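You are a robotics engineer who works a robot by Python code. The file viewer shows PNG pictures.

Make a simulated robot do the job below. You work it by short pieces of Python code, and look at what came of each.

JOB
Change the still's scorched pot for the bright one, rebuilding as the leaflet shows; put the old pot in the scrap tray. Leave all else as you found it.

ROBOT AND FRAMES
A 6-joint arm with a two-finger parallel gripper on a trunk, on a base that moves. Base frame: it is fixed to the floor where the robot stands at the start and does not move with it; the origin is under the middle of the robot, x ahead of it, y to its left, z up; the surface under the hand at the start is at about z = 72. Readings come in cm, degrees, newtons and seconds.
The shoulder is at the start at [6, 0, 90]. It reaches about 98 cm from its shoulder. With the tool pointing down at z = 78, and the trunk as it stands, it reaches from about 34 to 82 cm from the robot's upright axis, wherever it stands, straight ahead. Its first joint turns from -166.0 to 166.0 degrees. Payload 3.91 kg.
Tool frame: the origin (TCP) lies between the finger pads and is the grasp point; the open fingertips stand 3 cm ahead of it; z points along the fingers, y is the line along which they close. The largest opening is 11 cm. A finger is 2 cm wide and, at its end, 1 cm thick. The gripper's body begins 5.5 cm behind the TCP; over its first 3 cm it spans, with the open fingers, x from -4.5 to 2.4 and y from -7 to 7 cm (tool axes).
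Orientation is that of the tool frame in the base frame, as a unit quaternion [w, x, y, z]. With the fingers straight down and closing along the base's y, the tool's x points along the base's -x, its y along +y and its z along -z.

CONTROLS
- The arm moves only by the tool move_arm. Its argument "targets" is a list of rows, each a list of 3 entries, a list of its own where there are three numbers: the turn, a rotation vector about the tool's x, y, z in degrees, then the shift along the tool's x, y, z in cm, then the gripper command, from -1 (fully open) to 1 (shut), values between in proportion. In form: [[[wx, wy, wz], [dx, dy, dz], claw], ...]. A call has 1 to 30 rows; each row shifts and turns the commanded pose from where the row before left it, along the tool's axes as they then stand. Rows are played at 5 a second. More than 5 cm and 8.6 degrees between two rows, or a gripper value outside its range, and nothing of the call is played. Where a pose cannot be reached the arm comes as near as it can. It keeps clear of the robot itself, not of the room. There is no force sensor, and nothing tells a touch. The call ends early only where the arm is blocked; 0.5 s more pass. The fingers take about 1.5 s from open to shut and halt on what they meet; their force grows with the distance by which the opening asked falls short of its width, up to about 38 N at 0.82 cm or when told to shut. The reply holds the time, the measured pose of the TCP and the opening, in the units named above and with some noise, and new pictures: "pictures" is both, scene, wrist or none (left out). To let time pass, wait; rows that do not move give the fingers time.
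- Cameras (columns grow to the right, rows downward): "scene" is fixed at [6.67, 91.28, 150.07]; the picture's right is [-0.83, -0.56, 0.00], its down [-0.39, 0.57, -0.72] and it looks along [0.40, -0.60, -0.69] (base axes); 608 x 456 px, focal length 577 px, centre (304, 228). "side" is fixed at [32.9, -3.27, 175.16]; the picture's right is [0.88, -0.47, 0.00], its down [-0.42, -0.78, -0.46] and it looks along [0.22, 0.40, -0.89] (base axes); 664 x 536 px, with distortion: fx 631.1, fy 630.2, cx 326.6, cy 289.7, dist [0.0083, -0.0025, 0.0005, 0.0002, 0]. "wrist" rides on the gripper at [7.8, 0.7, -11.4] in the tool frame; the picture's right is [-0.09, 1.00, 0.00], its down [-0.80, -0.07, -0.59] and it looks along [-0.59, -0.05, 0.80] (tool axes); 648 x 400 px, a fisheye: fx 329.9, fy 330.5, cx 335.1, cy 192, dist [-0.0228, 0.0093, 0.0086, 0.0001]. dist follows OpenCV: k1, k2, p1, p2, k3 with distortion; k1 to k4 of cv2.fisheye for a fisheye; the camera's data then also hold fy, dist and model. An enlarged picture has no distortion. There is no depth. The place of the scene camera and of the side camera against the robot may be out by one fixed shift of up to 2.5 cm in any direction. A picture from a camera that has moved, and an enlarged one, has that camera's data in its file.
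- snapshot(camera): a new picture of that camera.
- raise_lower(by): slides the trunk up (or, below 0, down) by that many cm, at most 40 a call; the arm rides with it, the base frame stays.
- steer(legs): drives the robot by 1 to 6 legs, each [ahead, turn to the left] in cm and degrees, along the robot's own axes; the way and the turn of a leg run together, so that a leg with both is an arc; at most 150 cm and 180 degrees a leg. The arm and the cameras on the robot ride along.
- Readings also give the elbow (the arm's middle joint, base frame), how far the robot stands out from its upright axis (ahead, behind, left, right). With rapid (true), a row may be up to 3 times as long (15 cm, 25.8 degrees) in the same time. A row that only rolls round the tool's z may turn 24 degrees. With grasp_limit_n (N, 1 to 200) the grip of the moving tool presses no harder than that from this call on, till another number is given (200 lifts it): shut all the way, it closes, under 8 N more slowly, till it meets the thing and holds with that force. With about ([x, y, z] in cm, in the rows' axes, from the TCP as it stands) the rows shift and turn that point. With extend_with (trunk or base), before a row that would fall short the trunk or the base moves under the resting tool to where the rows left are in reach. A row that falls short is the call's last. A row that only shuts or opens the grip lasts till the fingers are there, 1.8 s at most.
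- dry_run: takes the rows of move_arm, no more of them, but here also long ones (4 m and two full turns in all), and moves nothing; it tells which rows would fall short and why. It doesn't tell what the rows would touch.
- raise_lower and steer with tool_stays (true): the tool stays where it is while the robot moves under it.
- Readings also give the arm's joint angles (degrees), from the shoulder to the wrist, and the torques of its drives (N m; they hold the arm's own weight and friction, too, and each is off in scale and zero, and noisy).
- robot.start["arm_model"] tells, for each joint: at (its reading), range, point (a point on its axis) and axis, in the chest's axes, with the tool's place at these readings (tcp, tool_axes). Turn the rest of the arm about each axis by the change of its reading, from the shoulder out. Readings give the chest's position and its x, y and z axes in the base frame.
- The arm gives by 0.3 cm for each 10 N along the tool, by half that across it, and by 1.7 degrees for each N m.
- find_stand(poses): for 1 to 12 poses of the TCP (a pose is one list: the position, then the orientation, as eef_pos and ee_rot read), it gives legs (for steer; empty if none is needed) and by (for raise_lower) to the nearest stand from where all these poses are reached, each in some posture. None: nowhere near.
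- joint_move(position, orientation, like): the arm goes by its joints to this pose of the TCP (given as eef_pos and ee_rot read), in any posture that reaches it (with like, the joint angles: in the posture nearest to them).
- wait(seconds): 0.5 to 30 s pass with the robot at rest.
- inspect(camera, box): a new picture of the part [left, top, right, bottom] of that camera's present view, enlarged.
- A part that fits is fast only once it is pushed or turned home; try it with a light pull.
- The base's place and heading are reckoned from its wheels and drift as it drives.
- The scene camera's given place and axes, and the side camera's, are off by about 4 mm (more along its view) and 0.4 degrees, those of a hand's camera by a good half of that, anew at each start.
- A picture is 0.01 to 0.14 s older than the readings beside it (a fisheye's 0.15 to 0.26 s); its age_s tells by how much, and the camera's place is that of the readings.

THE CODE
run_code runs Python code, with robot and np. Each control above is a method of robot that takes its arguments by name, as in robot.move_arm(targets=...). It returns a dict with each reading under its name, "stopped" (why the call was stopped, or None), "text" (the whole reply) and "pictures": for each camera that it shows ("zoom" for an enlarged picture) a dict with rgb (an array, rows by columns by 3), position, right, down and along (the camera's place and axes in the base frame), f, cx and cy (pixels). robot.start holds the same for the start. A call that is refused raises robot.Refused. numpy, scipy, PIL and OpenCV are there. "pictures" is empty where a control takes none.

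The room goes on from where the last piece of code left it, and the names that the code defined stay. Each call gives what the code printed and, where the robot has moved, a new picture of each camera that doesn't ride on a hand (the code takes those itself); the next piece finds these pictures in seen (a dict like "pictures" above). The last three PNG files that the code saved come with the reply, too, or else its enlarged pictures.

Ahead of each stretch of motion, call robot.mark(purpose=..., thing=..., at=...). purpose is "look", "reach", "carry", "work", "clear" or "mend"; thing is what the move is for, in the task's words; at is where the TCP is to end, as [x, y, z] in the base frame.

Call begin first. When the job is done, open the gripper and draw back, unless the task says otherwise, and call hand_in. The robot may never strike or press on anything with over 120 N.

Request:
begin()

```text
The code runs in /workdir/runs/start0.
time_s: 0.0
eef_pos: [47.41, 30.34, 103.12]
ee_rot: [0.0, 0.0, 1.0, -0.001]
finger_gap: 11.01
joint angles: [-36.3, 15.5, 0.0, 86.4, 0.0, 78.2, 36.4]
joint torques: [-0.94, -21.92, -0.16, -6.5, -0.17, 0.21, 0.37]
elbow: [17.37, 8.35, 127.42]
trunk travel left (down, up): [-32.5, 28.5]
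robot x, y, heading: [-0.12, -0.11, -0.2]
stands out: [52.8, 26.0, 37.4, 26.3]
chest position: [-0.08, 0.05, 89.97]
chest axes: [[1.0, 0.0, -0.0001], [0.0, 1.0, -0.0001], [0.0001, 0.0001, 1.0]]
at 0 s; pictures: scene, side
```

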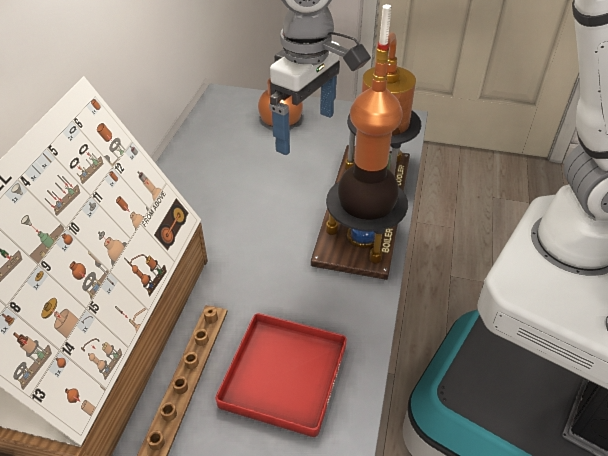

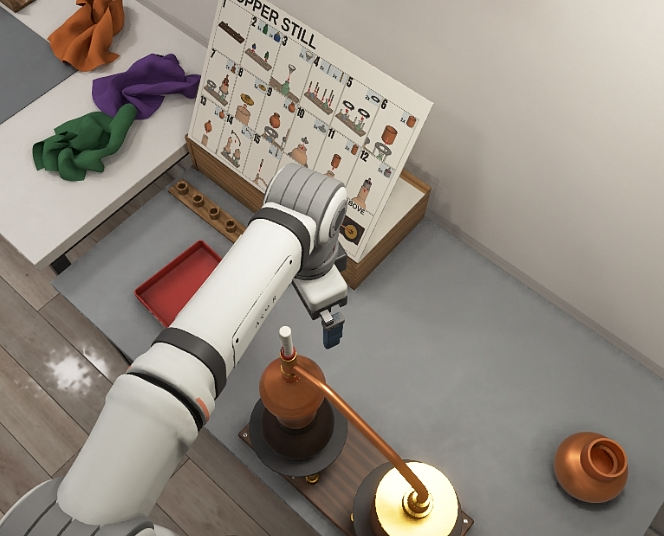

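```python
from PIL import Image
print(robot.start.keys())
print(robot.start['arm_model'])
def sv(p,name):
    Image.fromarray(np.asarray(p['rgb']).astype(np.uint8)).save(name)
r=robot.inspect(camera='side',box=[180,0,440,260]); 
print(r['text']); print({k:v for k,v in r['pictures']['zoom'].items() if k!='rgb'}, r['pictures']['zoom']['rgb'].shape)
sv(r['pictures']['zoom'],'a.png')
r=robot.inspect(camera='scene',box=[0,70,210,450]); sv(r['pictures']['zoom'],'b.png')
r=robot.snapshot(camera='wrist'); sv(r['pictures']['wrist'],'c.png')
print({k:v for k,v in r['pictures']['wrist'].items() if k!='rgb'})
```

```text
dict_keys(['stopped', 'text', 'time_s', 'eef_pos', 'ee_rot', 'finger_gap', 'joint angles', 'joint torques', 'elbow', 'trunk travel left (down, up)', 'robot x, y, heading', 'stands out', 'chest position', 'chest axes', 'pictures', 'arm_model'])
{'at': [-36.35, 15.48, 0.0, 86.35, 0.0, 78.18, 36.35], 'range': [[-164.0, 164.0], [-84.0, 118.0], [0.0, 0.0], [2.0, 147.0], [-164.0, 164.0], [-115.0, 115.0], [-172.0, 172.0]], 'point': [[5.99, 0.0, -15.98], [5.99, -0.01, 0.02], [8.57, 1.89, 11.58], [17.52, 8.48, 37.56], [27.48, 15.81, 38.83], [47.31, 30.4, 33.68], [47.31, 30.4, 26.68]], 'axis': [[0.0001, 0.0001, -1.0], [-0.5927, 0.8054, 0.0], [0.0, 0.0, 0.0], [-0.5927, 0.8054, 0.0], [0.7884, 0.5801, -0.2048], [-0.5927, 0.8054, 0.0], [0.0001, 0.0, -1.0]], 'slides': [False, False, False, False, False, False, False], 'tcp': [47.31, 30.4, 13.18], 'tool_axes': [[-1.0, 0.0, -0.0001], [0.0, 1.0, 0.0], [0.0001, 0.0, -1.0]]}
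2.06 times; it has an f, cx and cy of its own
{'position': array([ 32.9 ,  -3.27, 175.16]), 'right': array([ 0.883 , -0.4694,  0.    ]), 'down': array([-0.4172, -0.7848, -0.4583]), 'along': array([ 0.2151,  0.4047, -0.8888]), 'f': 1301.3, 'cx': 366.1, 'cy': 597.6, 'age_s': 0.019} (536, 664, 3)
{'position': array([ 39.46,  31.26, 114.61]), 'right': array([ 0.0879,  0.9961, -0.0012]), 'down': array([ 0.8016, -0.07  ,  0.5937]), 'along': array([ 0.5914, -0.0532, -0.8047]), 'f': 329.9, 'cx': 335.1, 'cy': 192.0, 'fy': 330.5, 'dist': array([-0.0228,  0.0093,  0.0086,  0.0001]), 'model': 'fisheye', 'age_s': 0.241}
at 0 s; pictures: a.png, b.png, c.png
```

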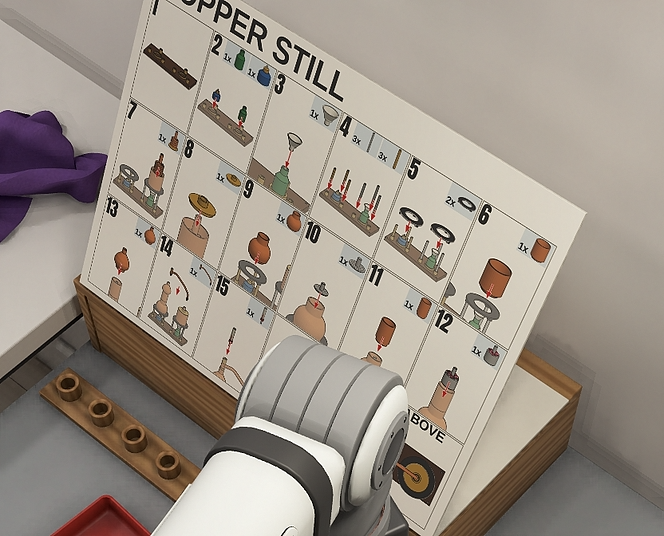

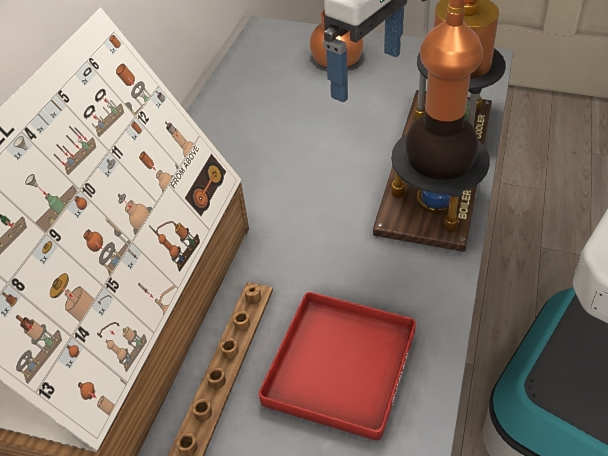

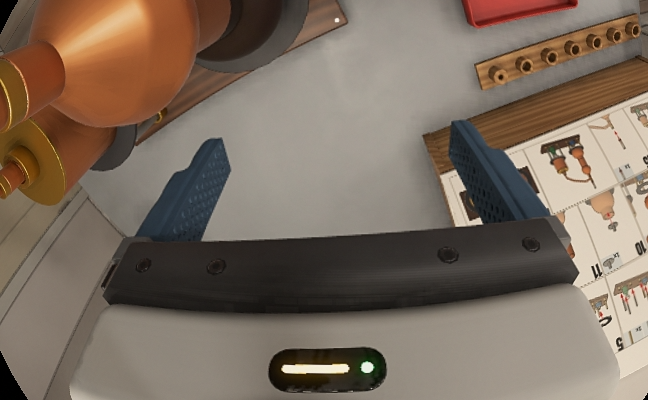

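```python
def zoom(cam,box,name=None):
    r=robot.inspect(camera=cam,box=[int(b) for b in box]); p=r['pictures']['zoom']
    if name: sv(p,name)
    return p
def big(p,name,s=2):
    im=Image.fromarray(np.asarray(p['rgb']).astype(np.uint8)); im.resize((im.width*s,im.height*s),Image.LANCZOS).save(name)
big(zoom('side',[250,90,360,180]),'a.png')
big(zoom('side',[310,110,420,220]),'b.png')
big(zoom('side',[185,85,295,190]),'c.png')
```

```text
at 0 s; pictures: a.png, b.png, c.png
```

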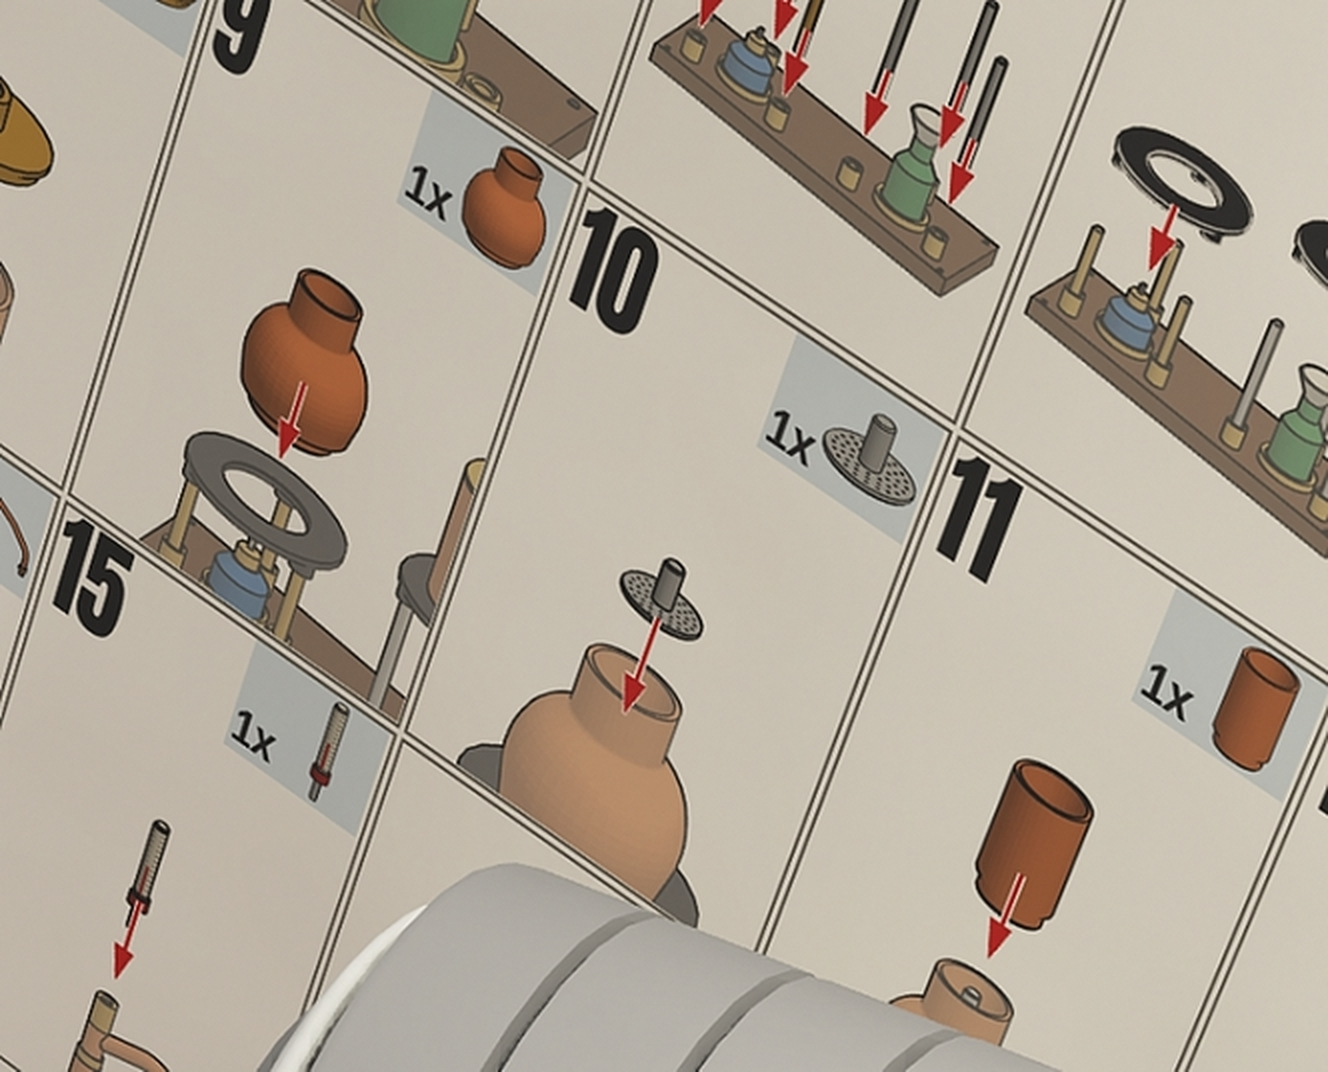

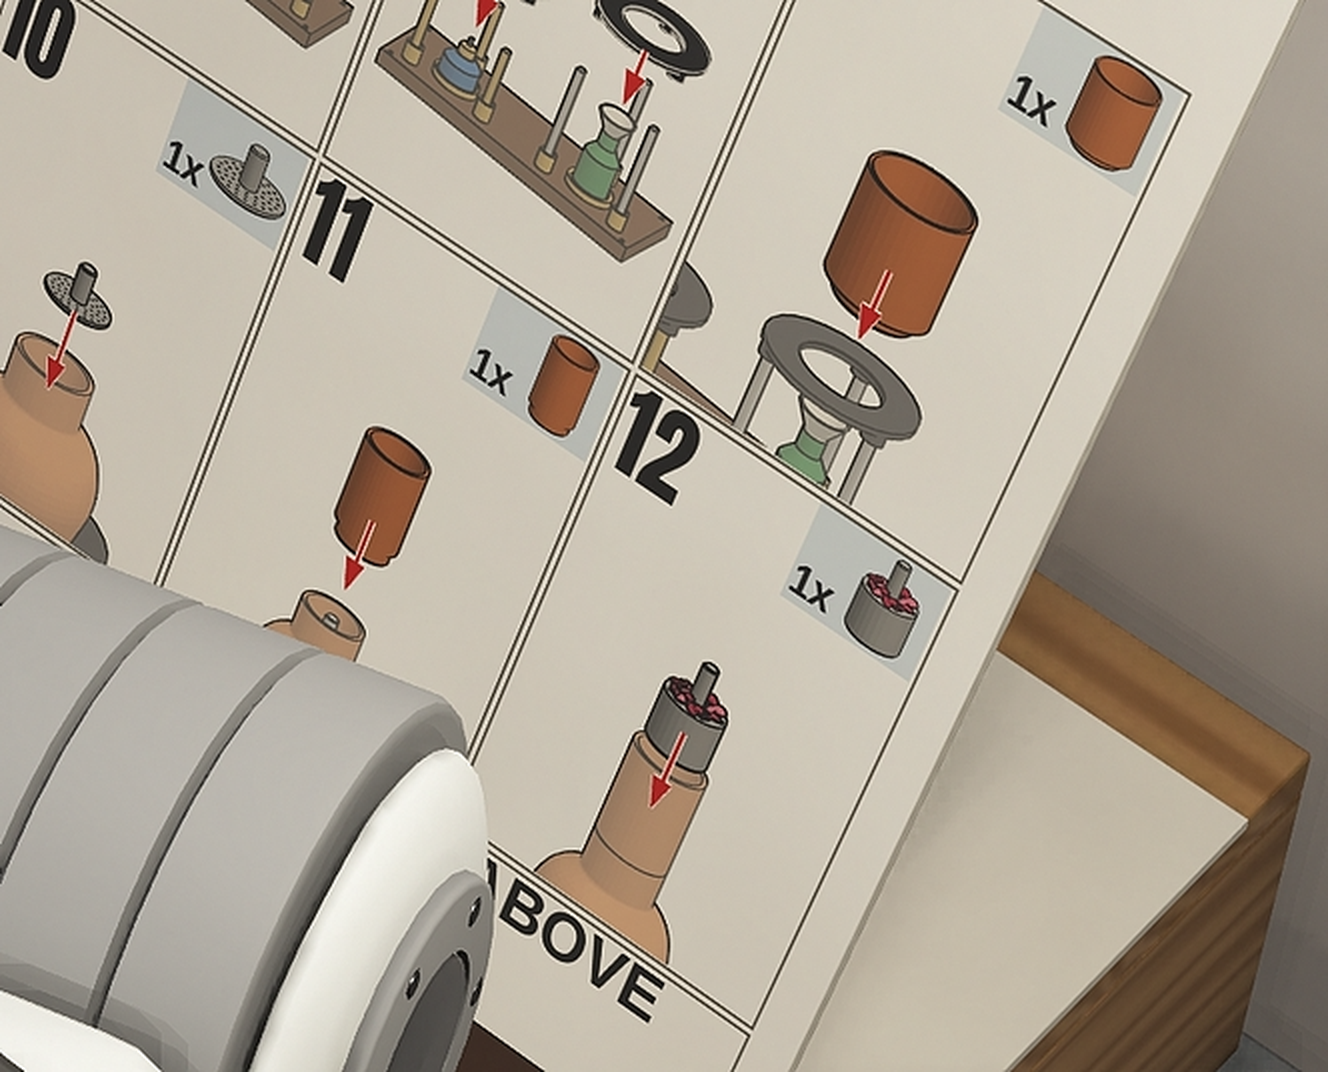

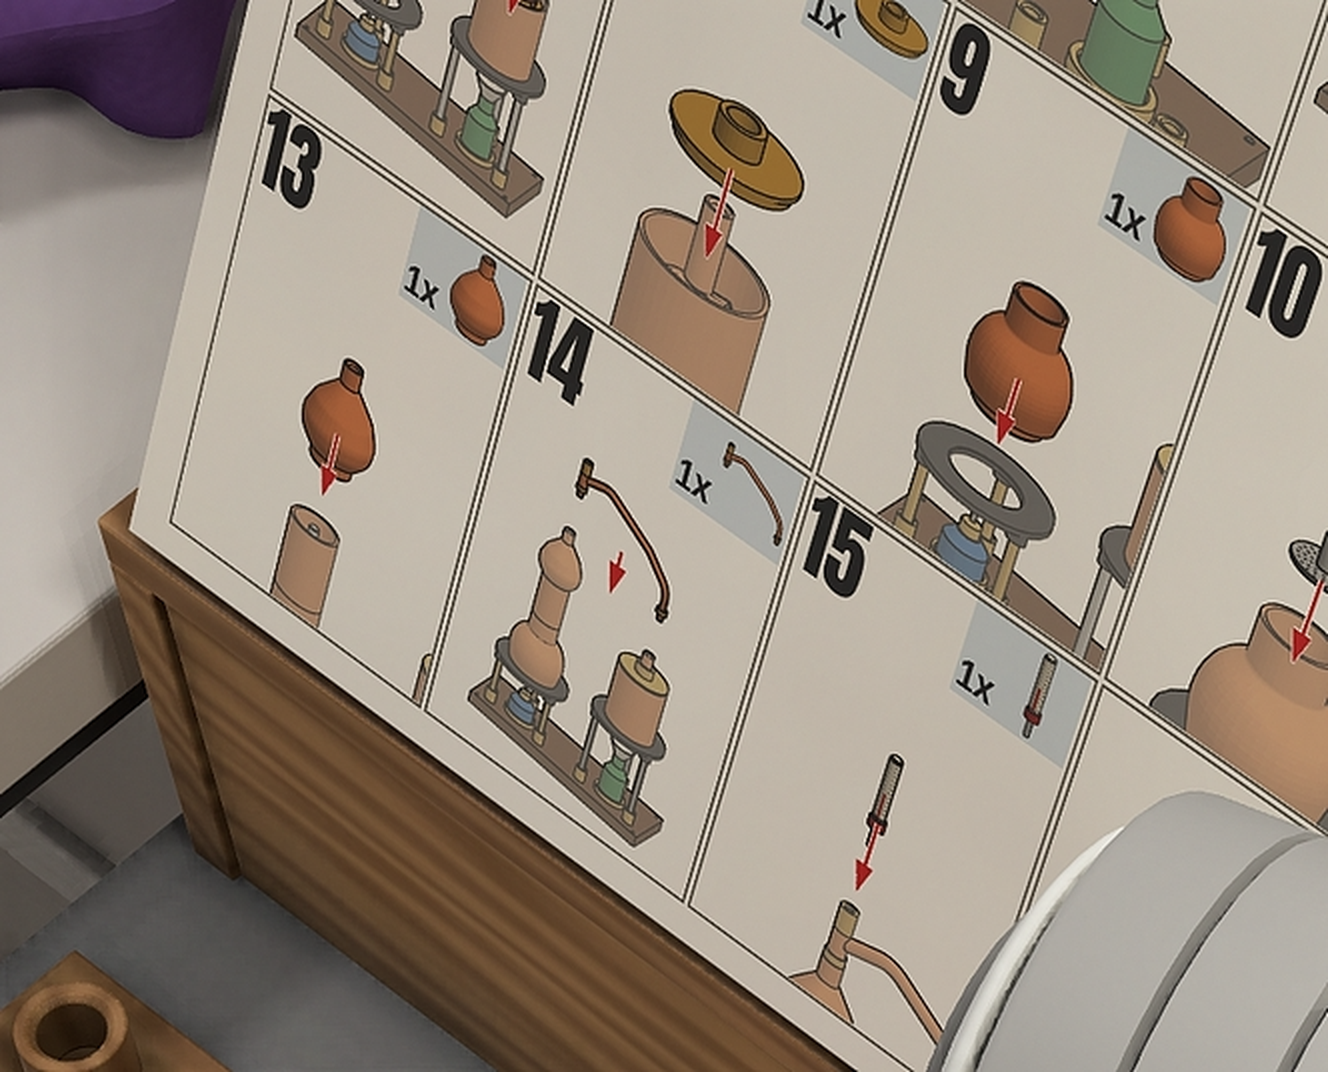

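```python
big(zoom('scene',[100,160,202,290]),'a.png')
big(zoom('scene',[50,190,152,300]),'b.png')
big(zoom('scene',[50,280,160,400]),'c.png')
```

```text
at 0 s; pictures: a.png, b.png, c.png
```

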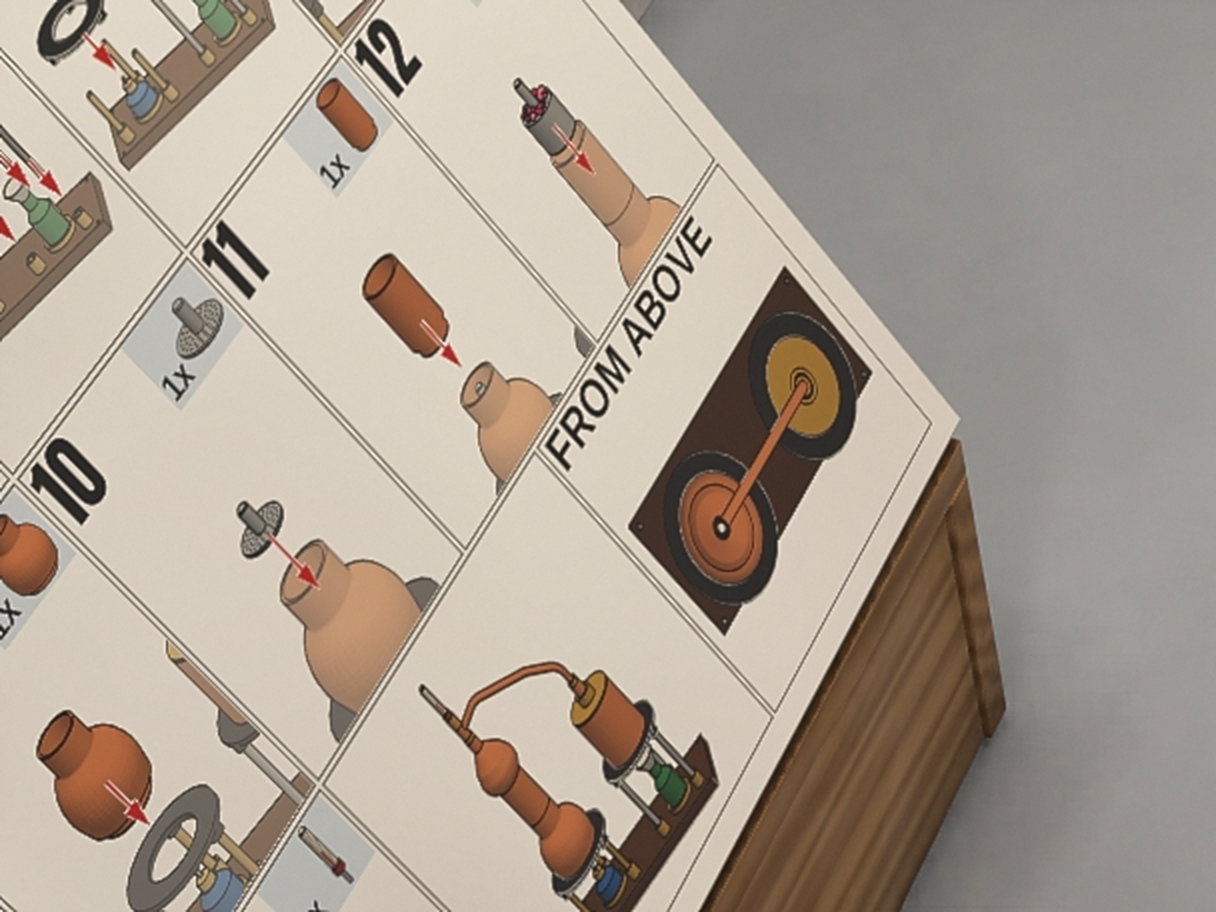

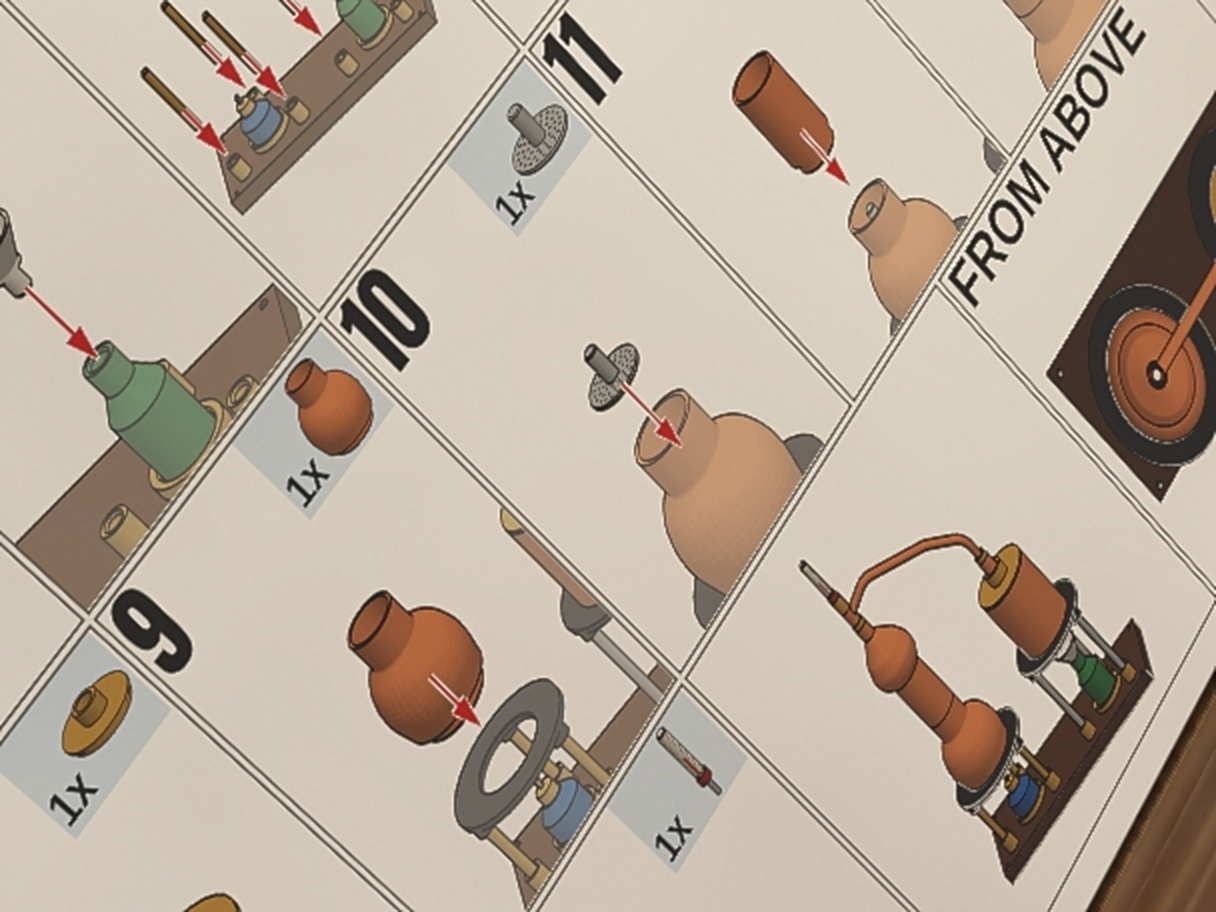

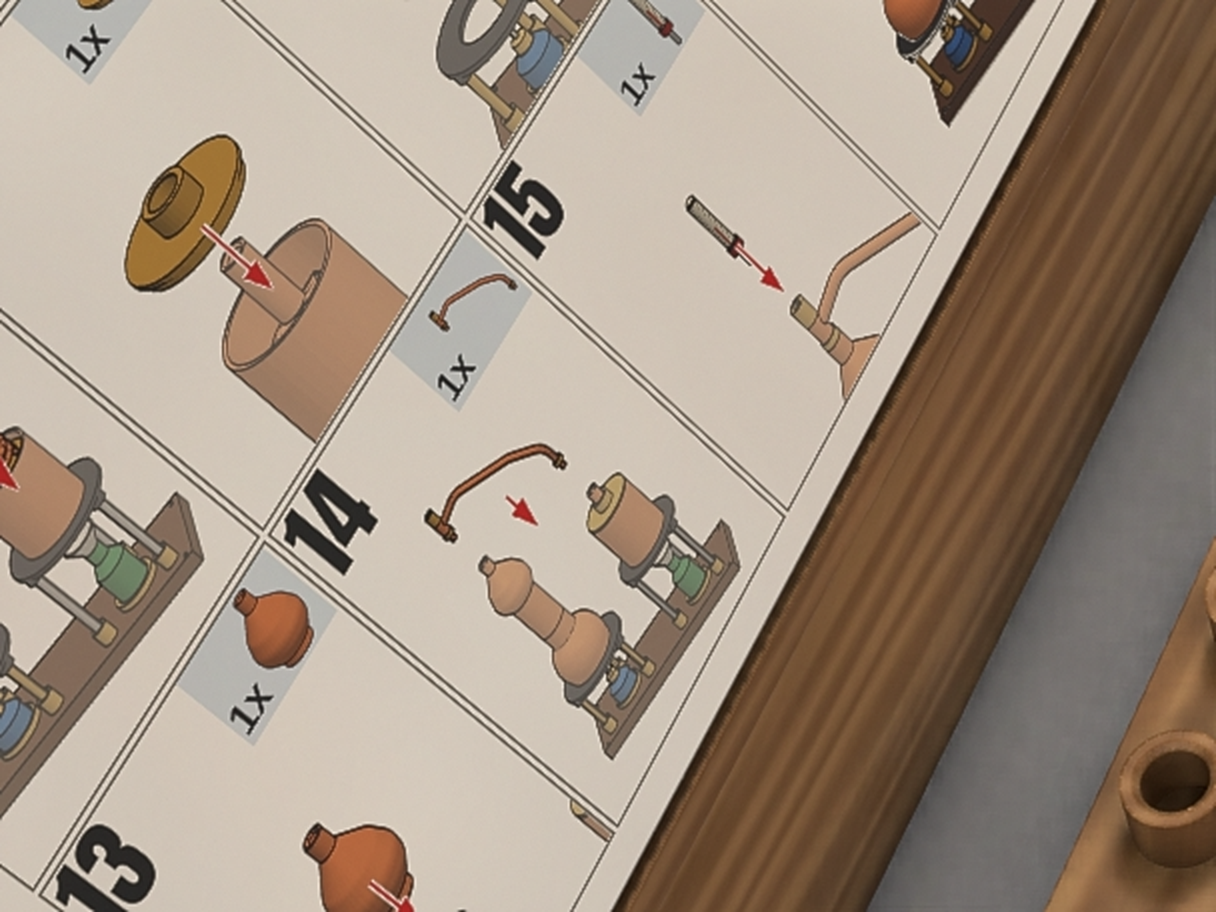

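```python
big(zoom('scene',[320,0,450,130]),'a.png')
big(zoom('scene',[300,120,440,290]),'b.png')
big(zoom('side',[230,310,480,536]),'c.png')
```

```text
at 0 s; pictures: a.png, b.png, c.png
```

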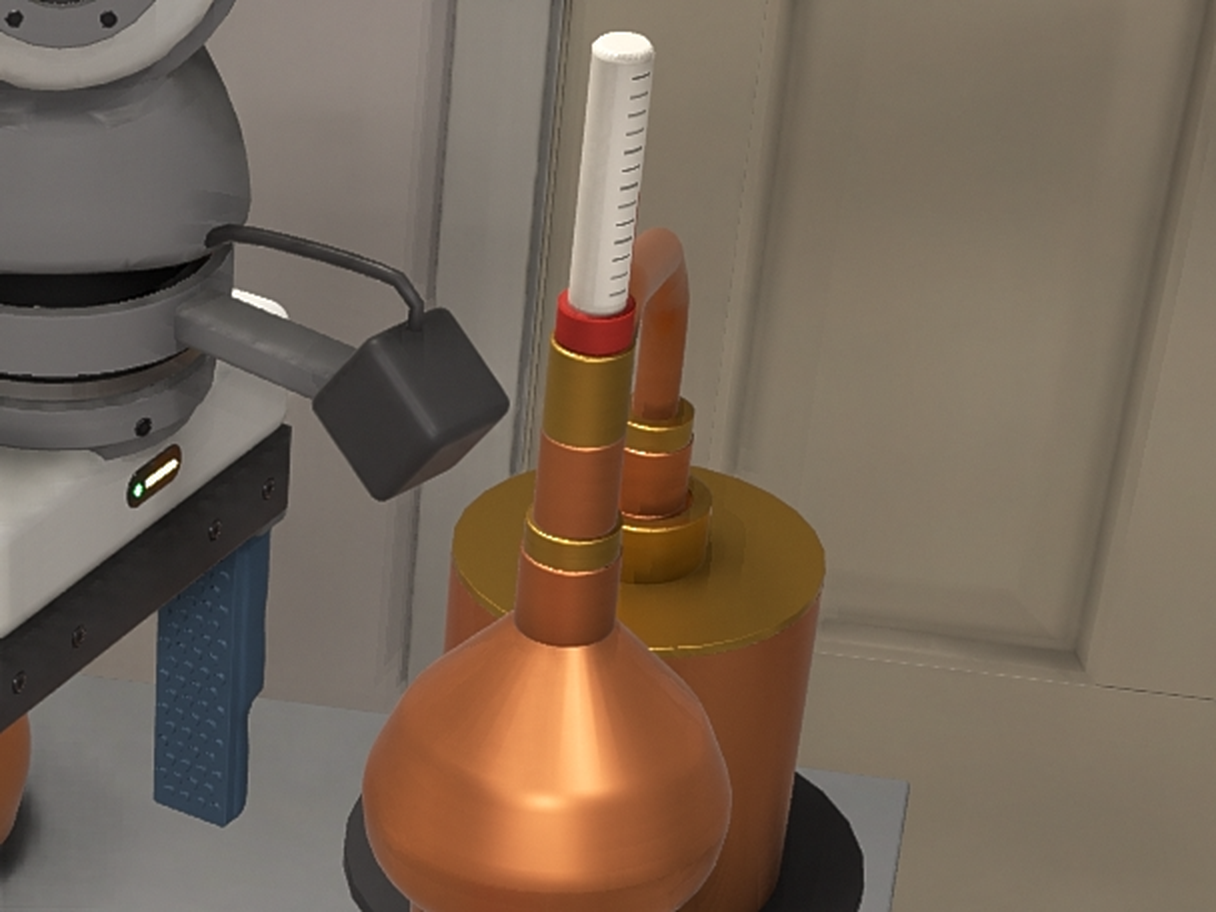

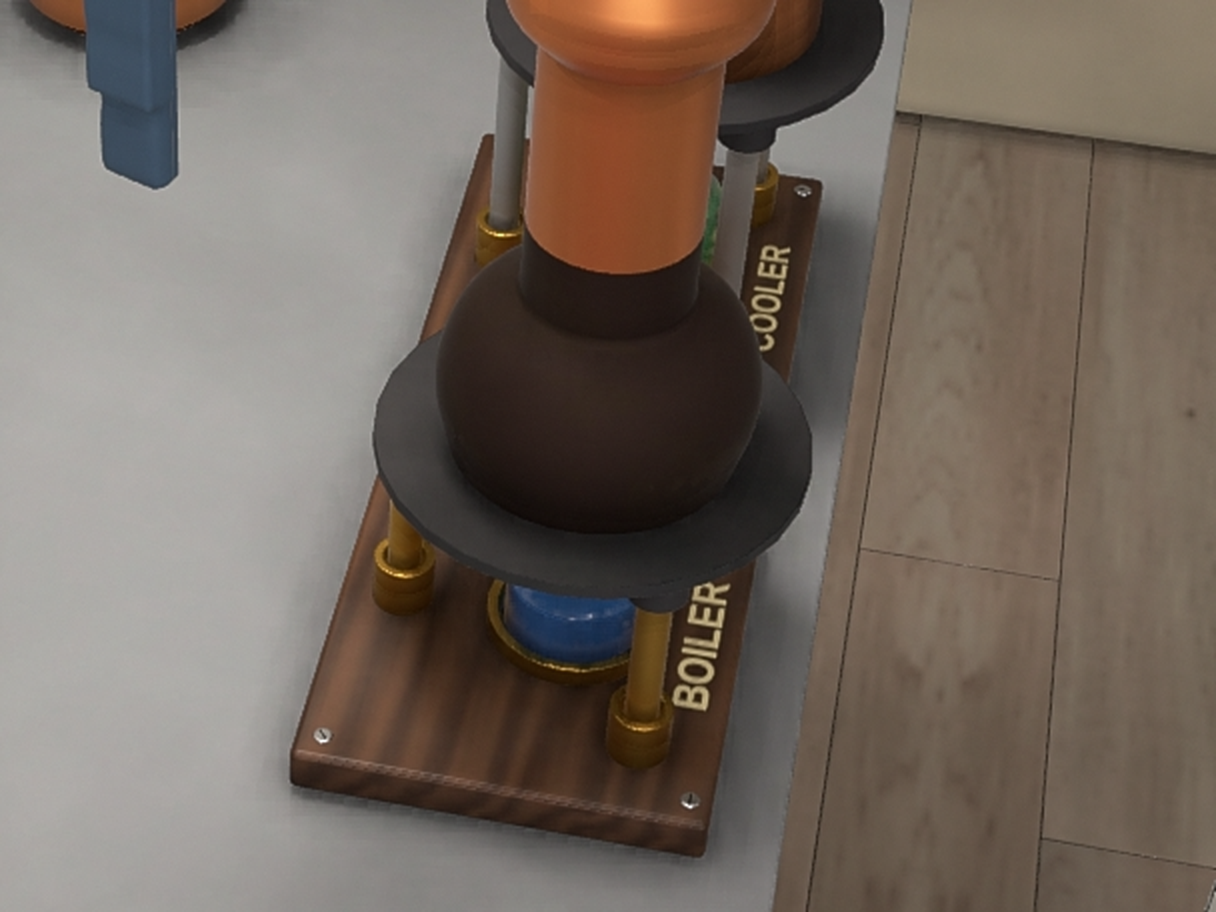

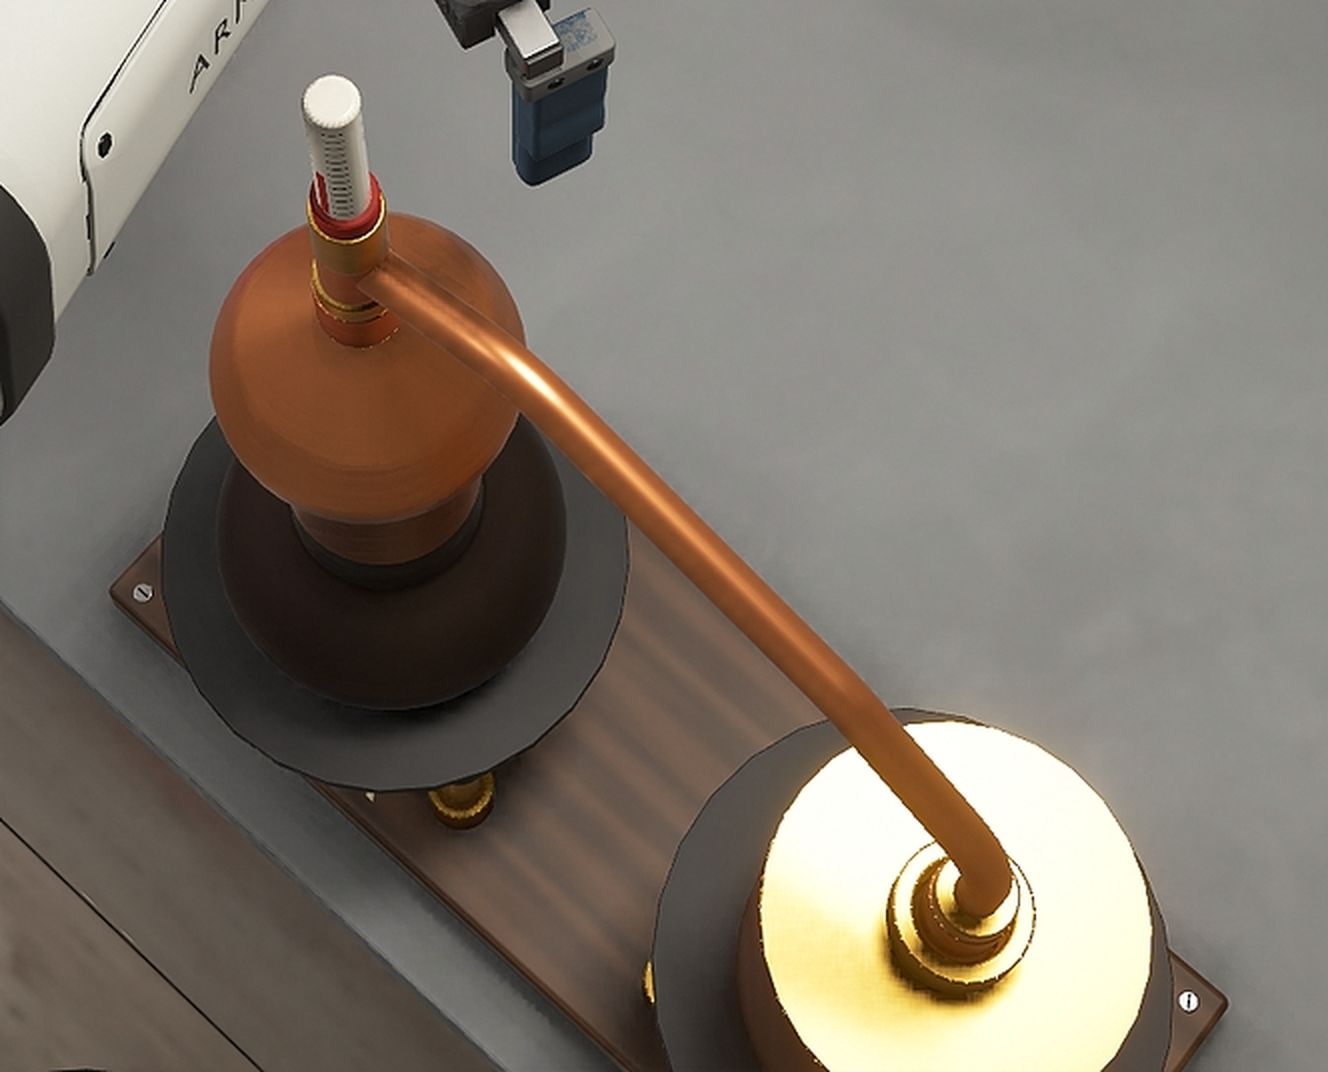

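```python
big(zoom('side',[535,420,645,510]),'a.png')
big(zoom('scene',[130,290,360,456]),'b.png')
big(zoom('side',[130,165,260,330]),'c.png')
```

```text
at 0 s; pictures: a.png, b.png, c.png
```

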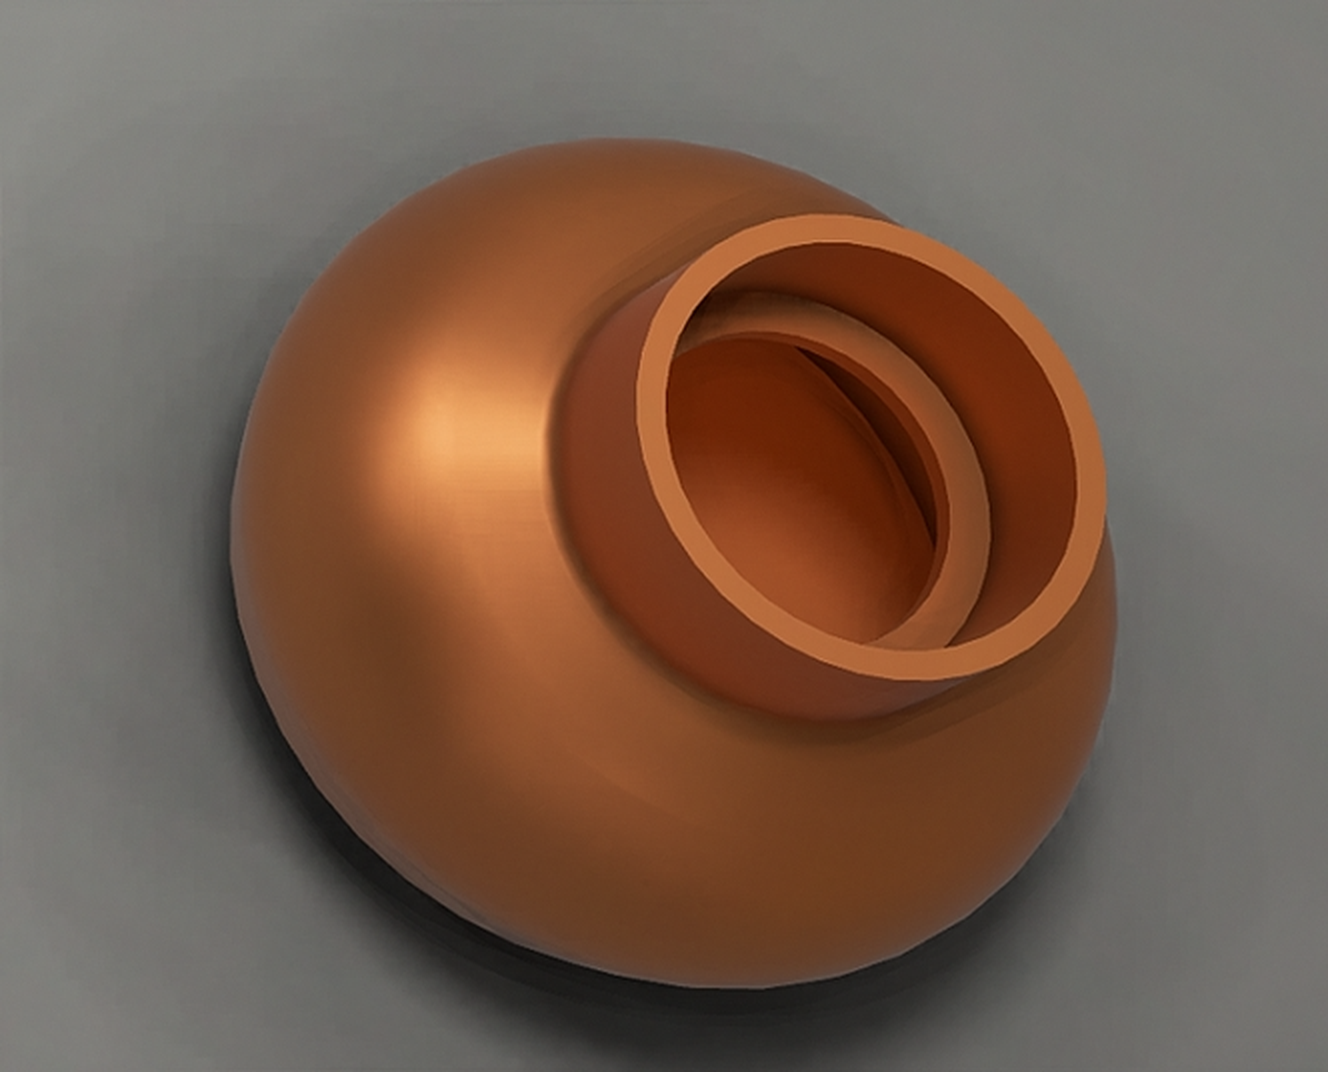

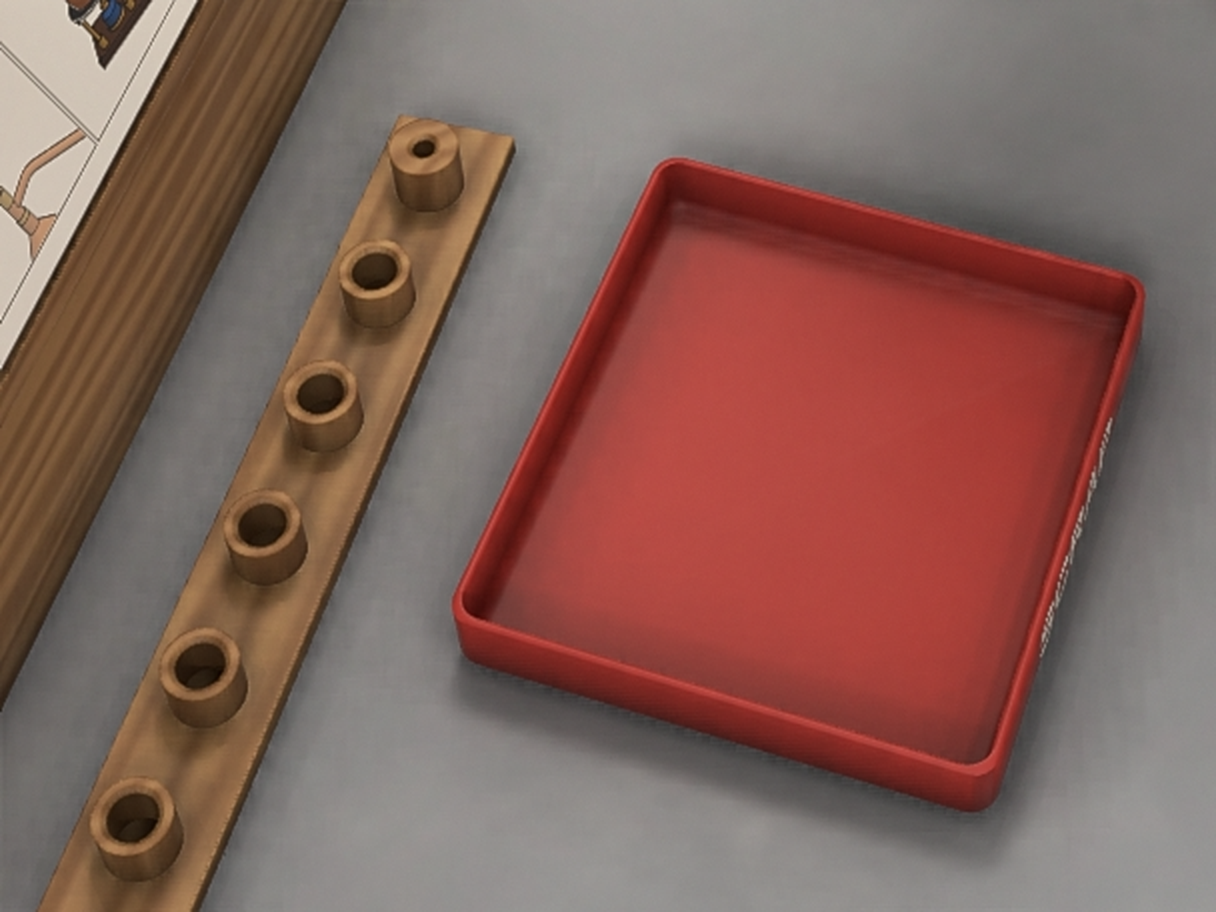

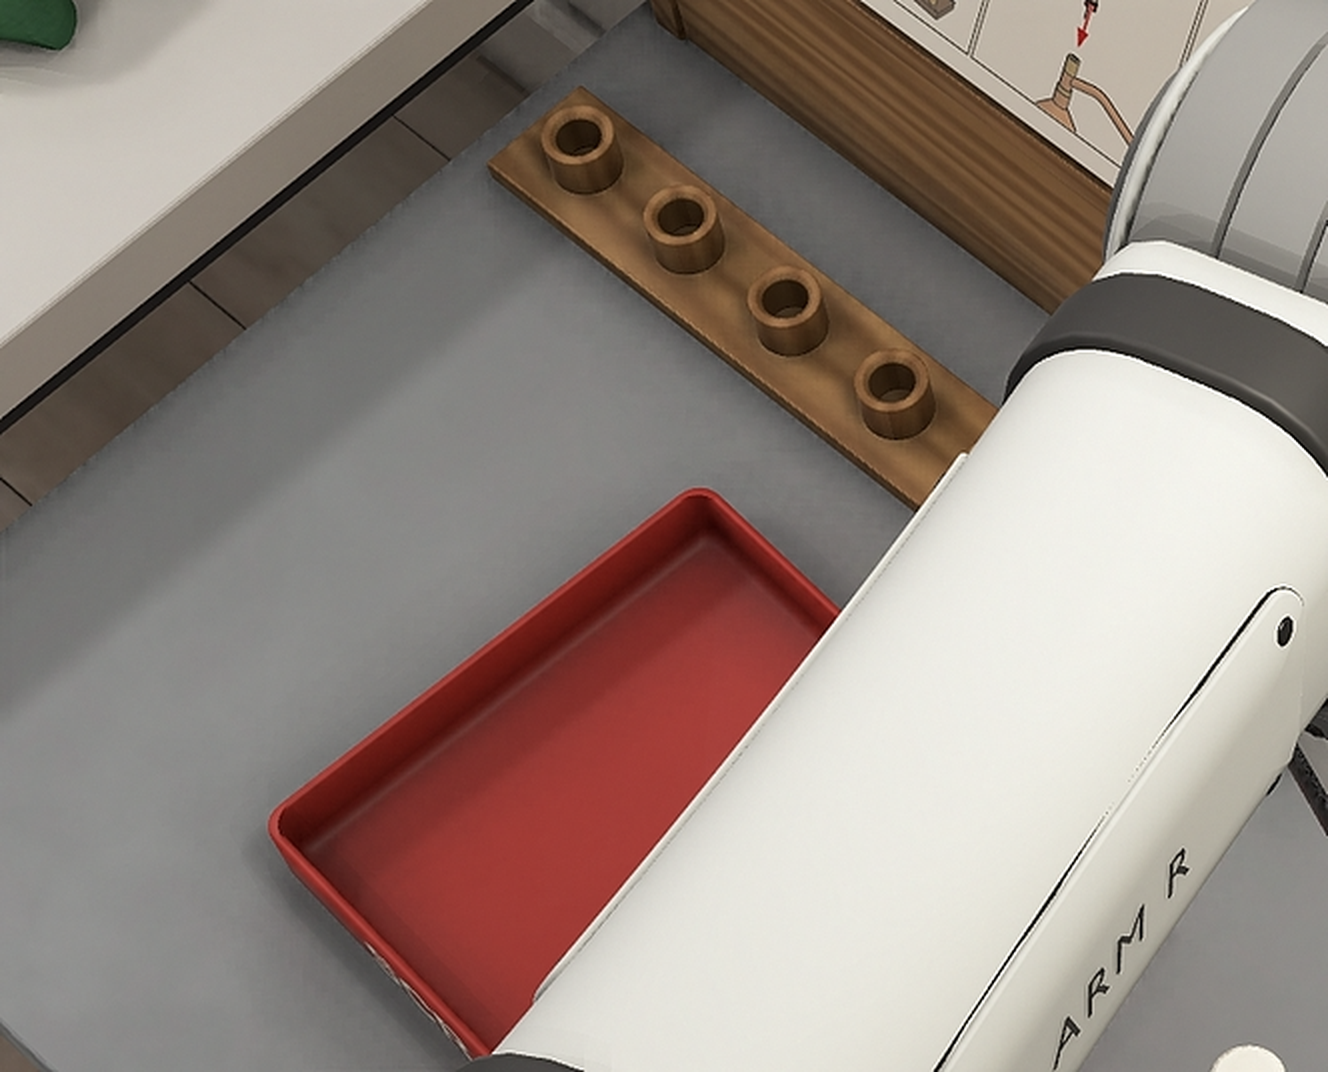

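```python
import cv2
from scipy.spatial.transform import Rotation as Rot
from scipy.optimize import least_squares
from PIL import ImageDraw
np.set_printoptions(precision=3,suppress=True)
Z={}
def camR(p):
    M=np.array([p['right'],p['down'],p['along']],float)
    U,_,Vt=np.linalg.svd(M); return U@Vt
def proj(p,X,s=1):
    X=np.atleast_2d(np.array(X,float)); Y=(X-np.array(p['position']))@camR(p).T
    fx=p['f']; fy=p.get('fy',fx)
    if p.get('model')=='fisheye':
        r=np.hypot(Y[:,0],Y[:,1]); th=np.arctan2(r,Y[:,2]); k=p['dist']
        td=th*(1+k[0]*th**2+k[1]*th**4+k[2]*th**6+k[3]*th**8)
        x=Y[:,0]/np.maximum(r,1e-9)*td; y=Y[:,1]/np.maximum(r,1e-9)*td
    else:
        x=Y[:,0]/Y[:,2]; y=Y[:,1]/Y[:,2]
        if 'dist' in p and p['dist'] is not None:
            k1,k2,p1,p2,k3=p['dist']; r2=x*x+y*y; g=1+k1*r2+k2*r2**2+k3*r2**3
            x,y=x*g+2*p1*x*y+p2*(r2+2*x*x), y*g+p1*(r2+2*y*y)+2*p2*x*y
    uv=np.c_[fx*x+p['cx'],fy*y+p['cy']]
    return uv*s
def ray(p,uv,s=1):
    u,v=np.array(uv,float)/s
    fx=p['f']; fy=p.get('fy',fx)
    x=(u-p['cx'])/fx; y=(v-p['cy'])/fy
    if p.get('model')=='fisheye':
        td=np.hypot(x,y); th=td; k=p['dist']
        for _ in range(20): th=td/(1+k[0]*th**2+k[1]*th**4+k[2]*th**6+k[3]*th**8)
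        d=np.array([x/td*np.sin(th),y/td*np.sin(th),np.cos(th)])
    else:
        if 'dist' in p and p['dist'] is not None:
            x,y=cv2.undistortPoints(np.array([[[x,y]]]),np.eye(3),np.array(p['dist'],float))[0,0]
        d=np.array([x,y,1.])
    d=camR(p).T@d
    return np.array(p['position'],float),d/np.linalg.norm(d)
def tri(rays):
    A=np.zeros((3,3));b=np.zeros(3)
    for o,d in rays:
        M=np.eye(3)-np.outer(d,d);A+=M;b+=M@o
    X=np.linalg.solve(A,b)
    return X,[float(np.linalg.norm(np.cross(X-o,d))) for o,d in rays]
def atz(r,z):
    o,d=r; return o+d*(z-o[2])/d[2]
Z['g_sc']=zoom('scene',[255,70,355,165]); big(Z['g_sc'],'a.png')
Z['g_si']=zoom('side',[280,265,390,355]); big(Z['g_si'],'b.png')
for k in Z: print({a:b for a,b in Z[k].items() if a!='rgb'})
print({a:b for a,b in robot.start['pictures']['scene'].items() if a!='rgb'})
print({a:b for a,b in robot.start['pictures']['side'].items() if a!='rgb'})
print(robot.start['eef_pos'],robot.start['ee_rot'])
```

```text
{'position': array([  6.67,  91.28, 150.07]), 'right': array([-0.827, -0.562,  0.   ]), 'down': array([-0.39 ,  0.574, -0.72 ]), 'along': array([ 0.405, -0.596, -0.694]), 'f': 2770.0, 'cx': 299.2, 'cy': 758.4, 'age_s': 0.045}
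{'position': array([ 32.9 ,  -3.27, 175.16]), 'right': array([ 0.883, -0.469,  0.   ]), 'down': array([-0.417, -0.785, -0.458]), 'along': array([ 0.215,  0.405, -0.889]), 'f': 3756.6, 'cx': 281.9, 'cy': 147.2, 'age_s': 0.019}
{'position': array([  6.67,  91.28, 150.07]), 'right': array([-0.827, -0.562,  0.   ]), 'down': array([-0.39 ,  0.574, -0.72 ]), 'along': array([ 0.405, -0.596, -0.694]), 'f': 577.1, 'cx': 304.0, 'cy': 228.0, 'age_s': 0.045}
{'position': array([ 32.9 ,  -3.27, 175.16]), 'right': array([ 0.883, -0.469,  0.   ]), 'down': array([-0.417, -0.785, -0.458]), 'along': array([ 0.215,  0.405, -0.889]), 'f': 631.1, 'cx': 326.6, 'cy': 289.7, 'fy': 630.2, 'dist': array([ 0.008, -0.003,  0.001,  0.   ,  0.   ]), 'model': 'radial', 'age_s': 0.019}
[47.41, 30.34, 103.12] [0.0, 0.0, 1.0, -0.001]
at 0 s; pictures: a.png, b.png
```

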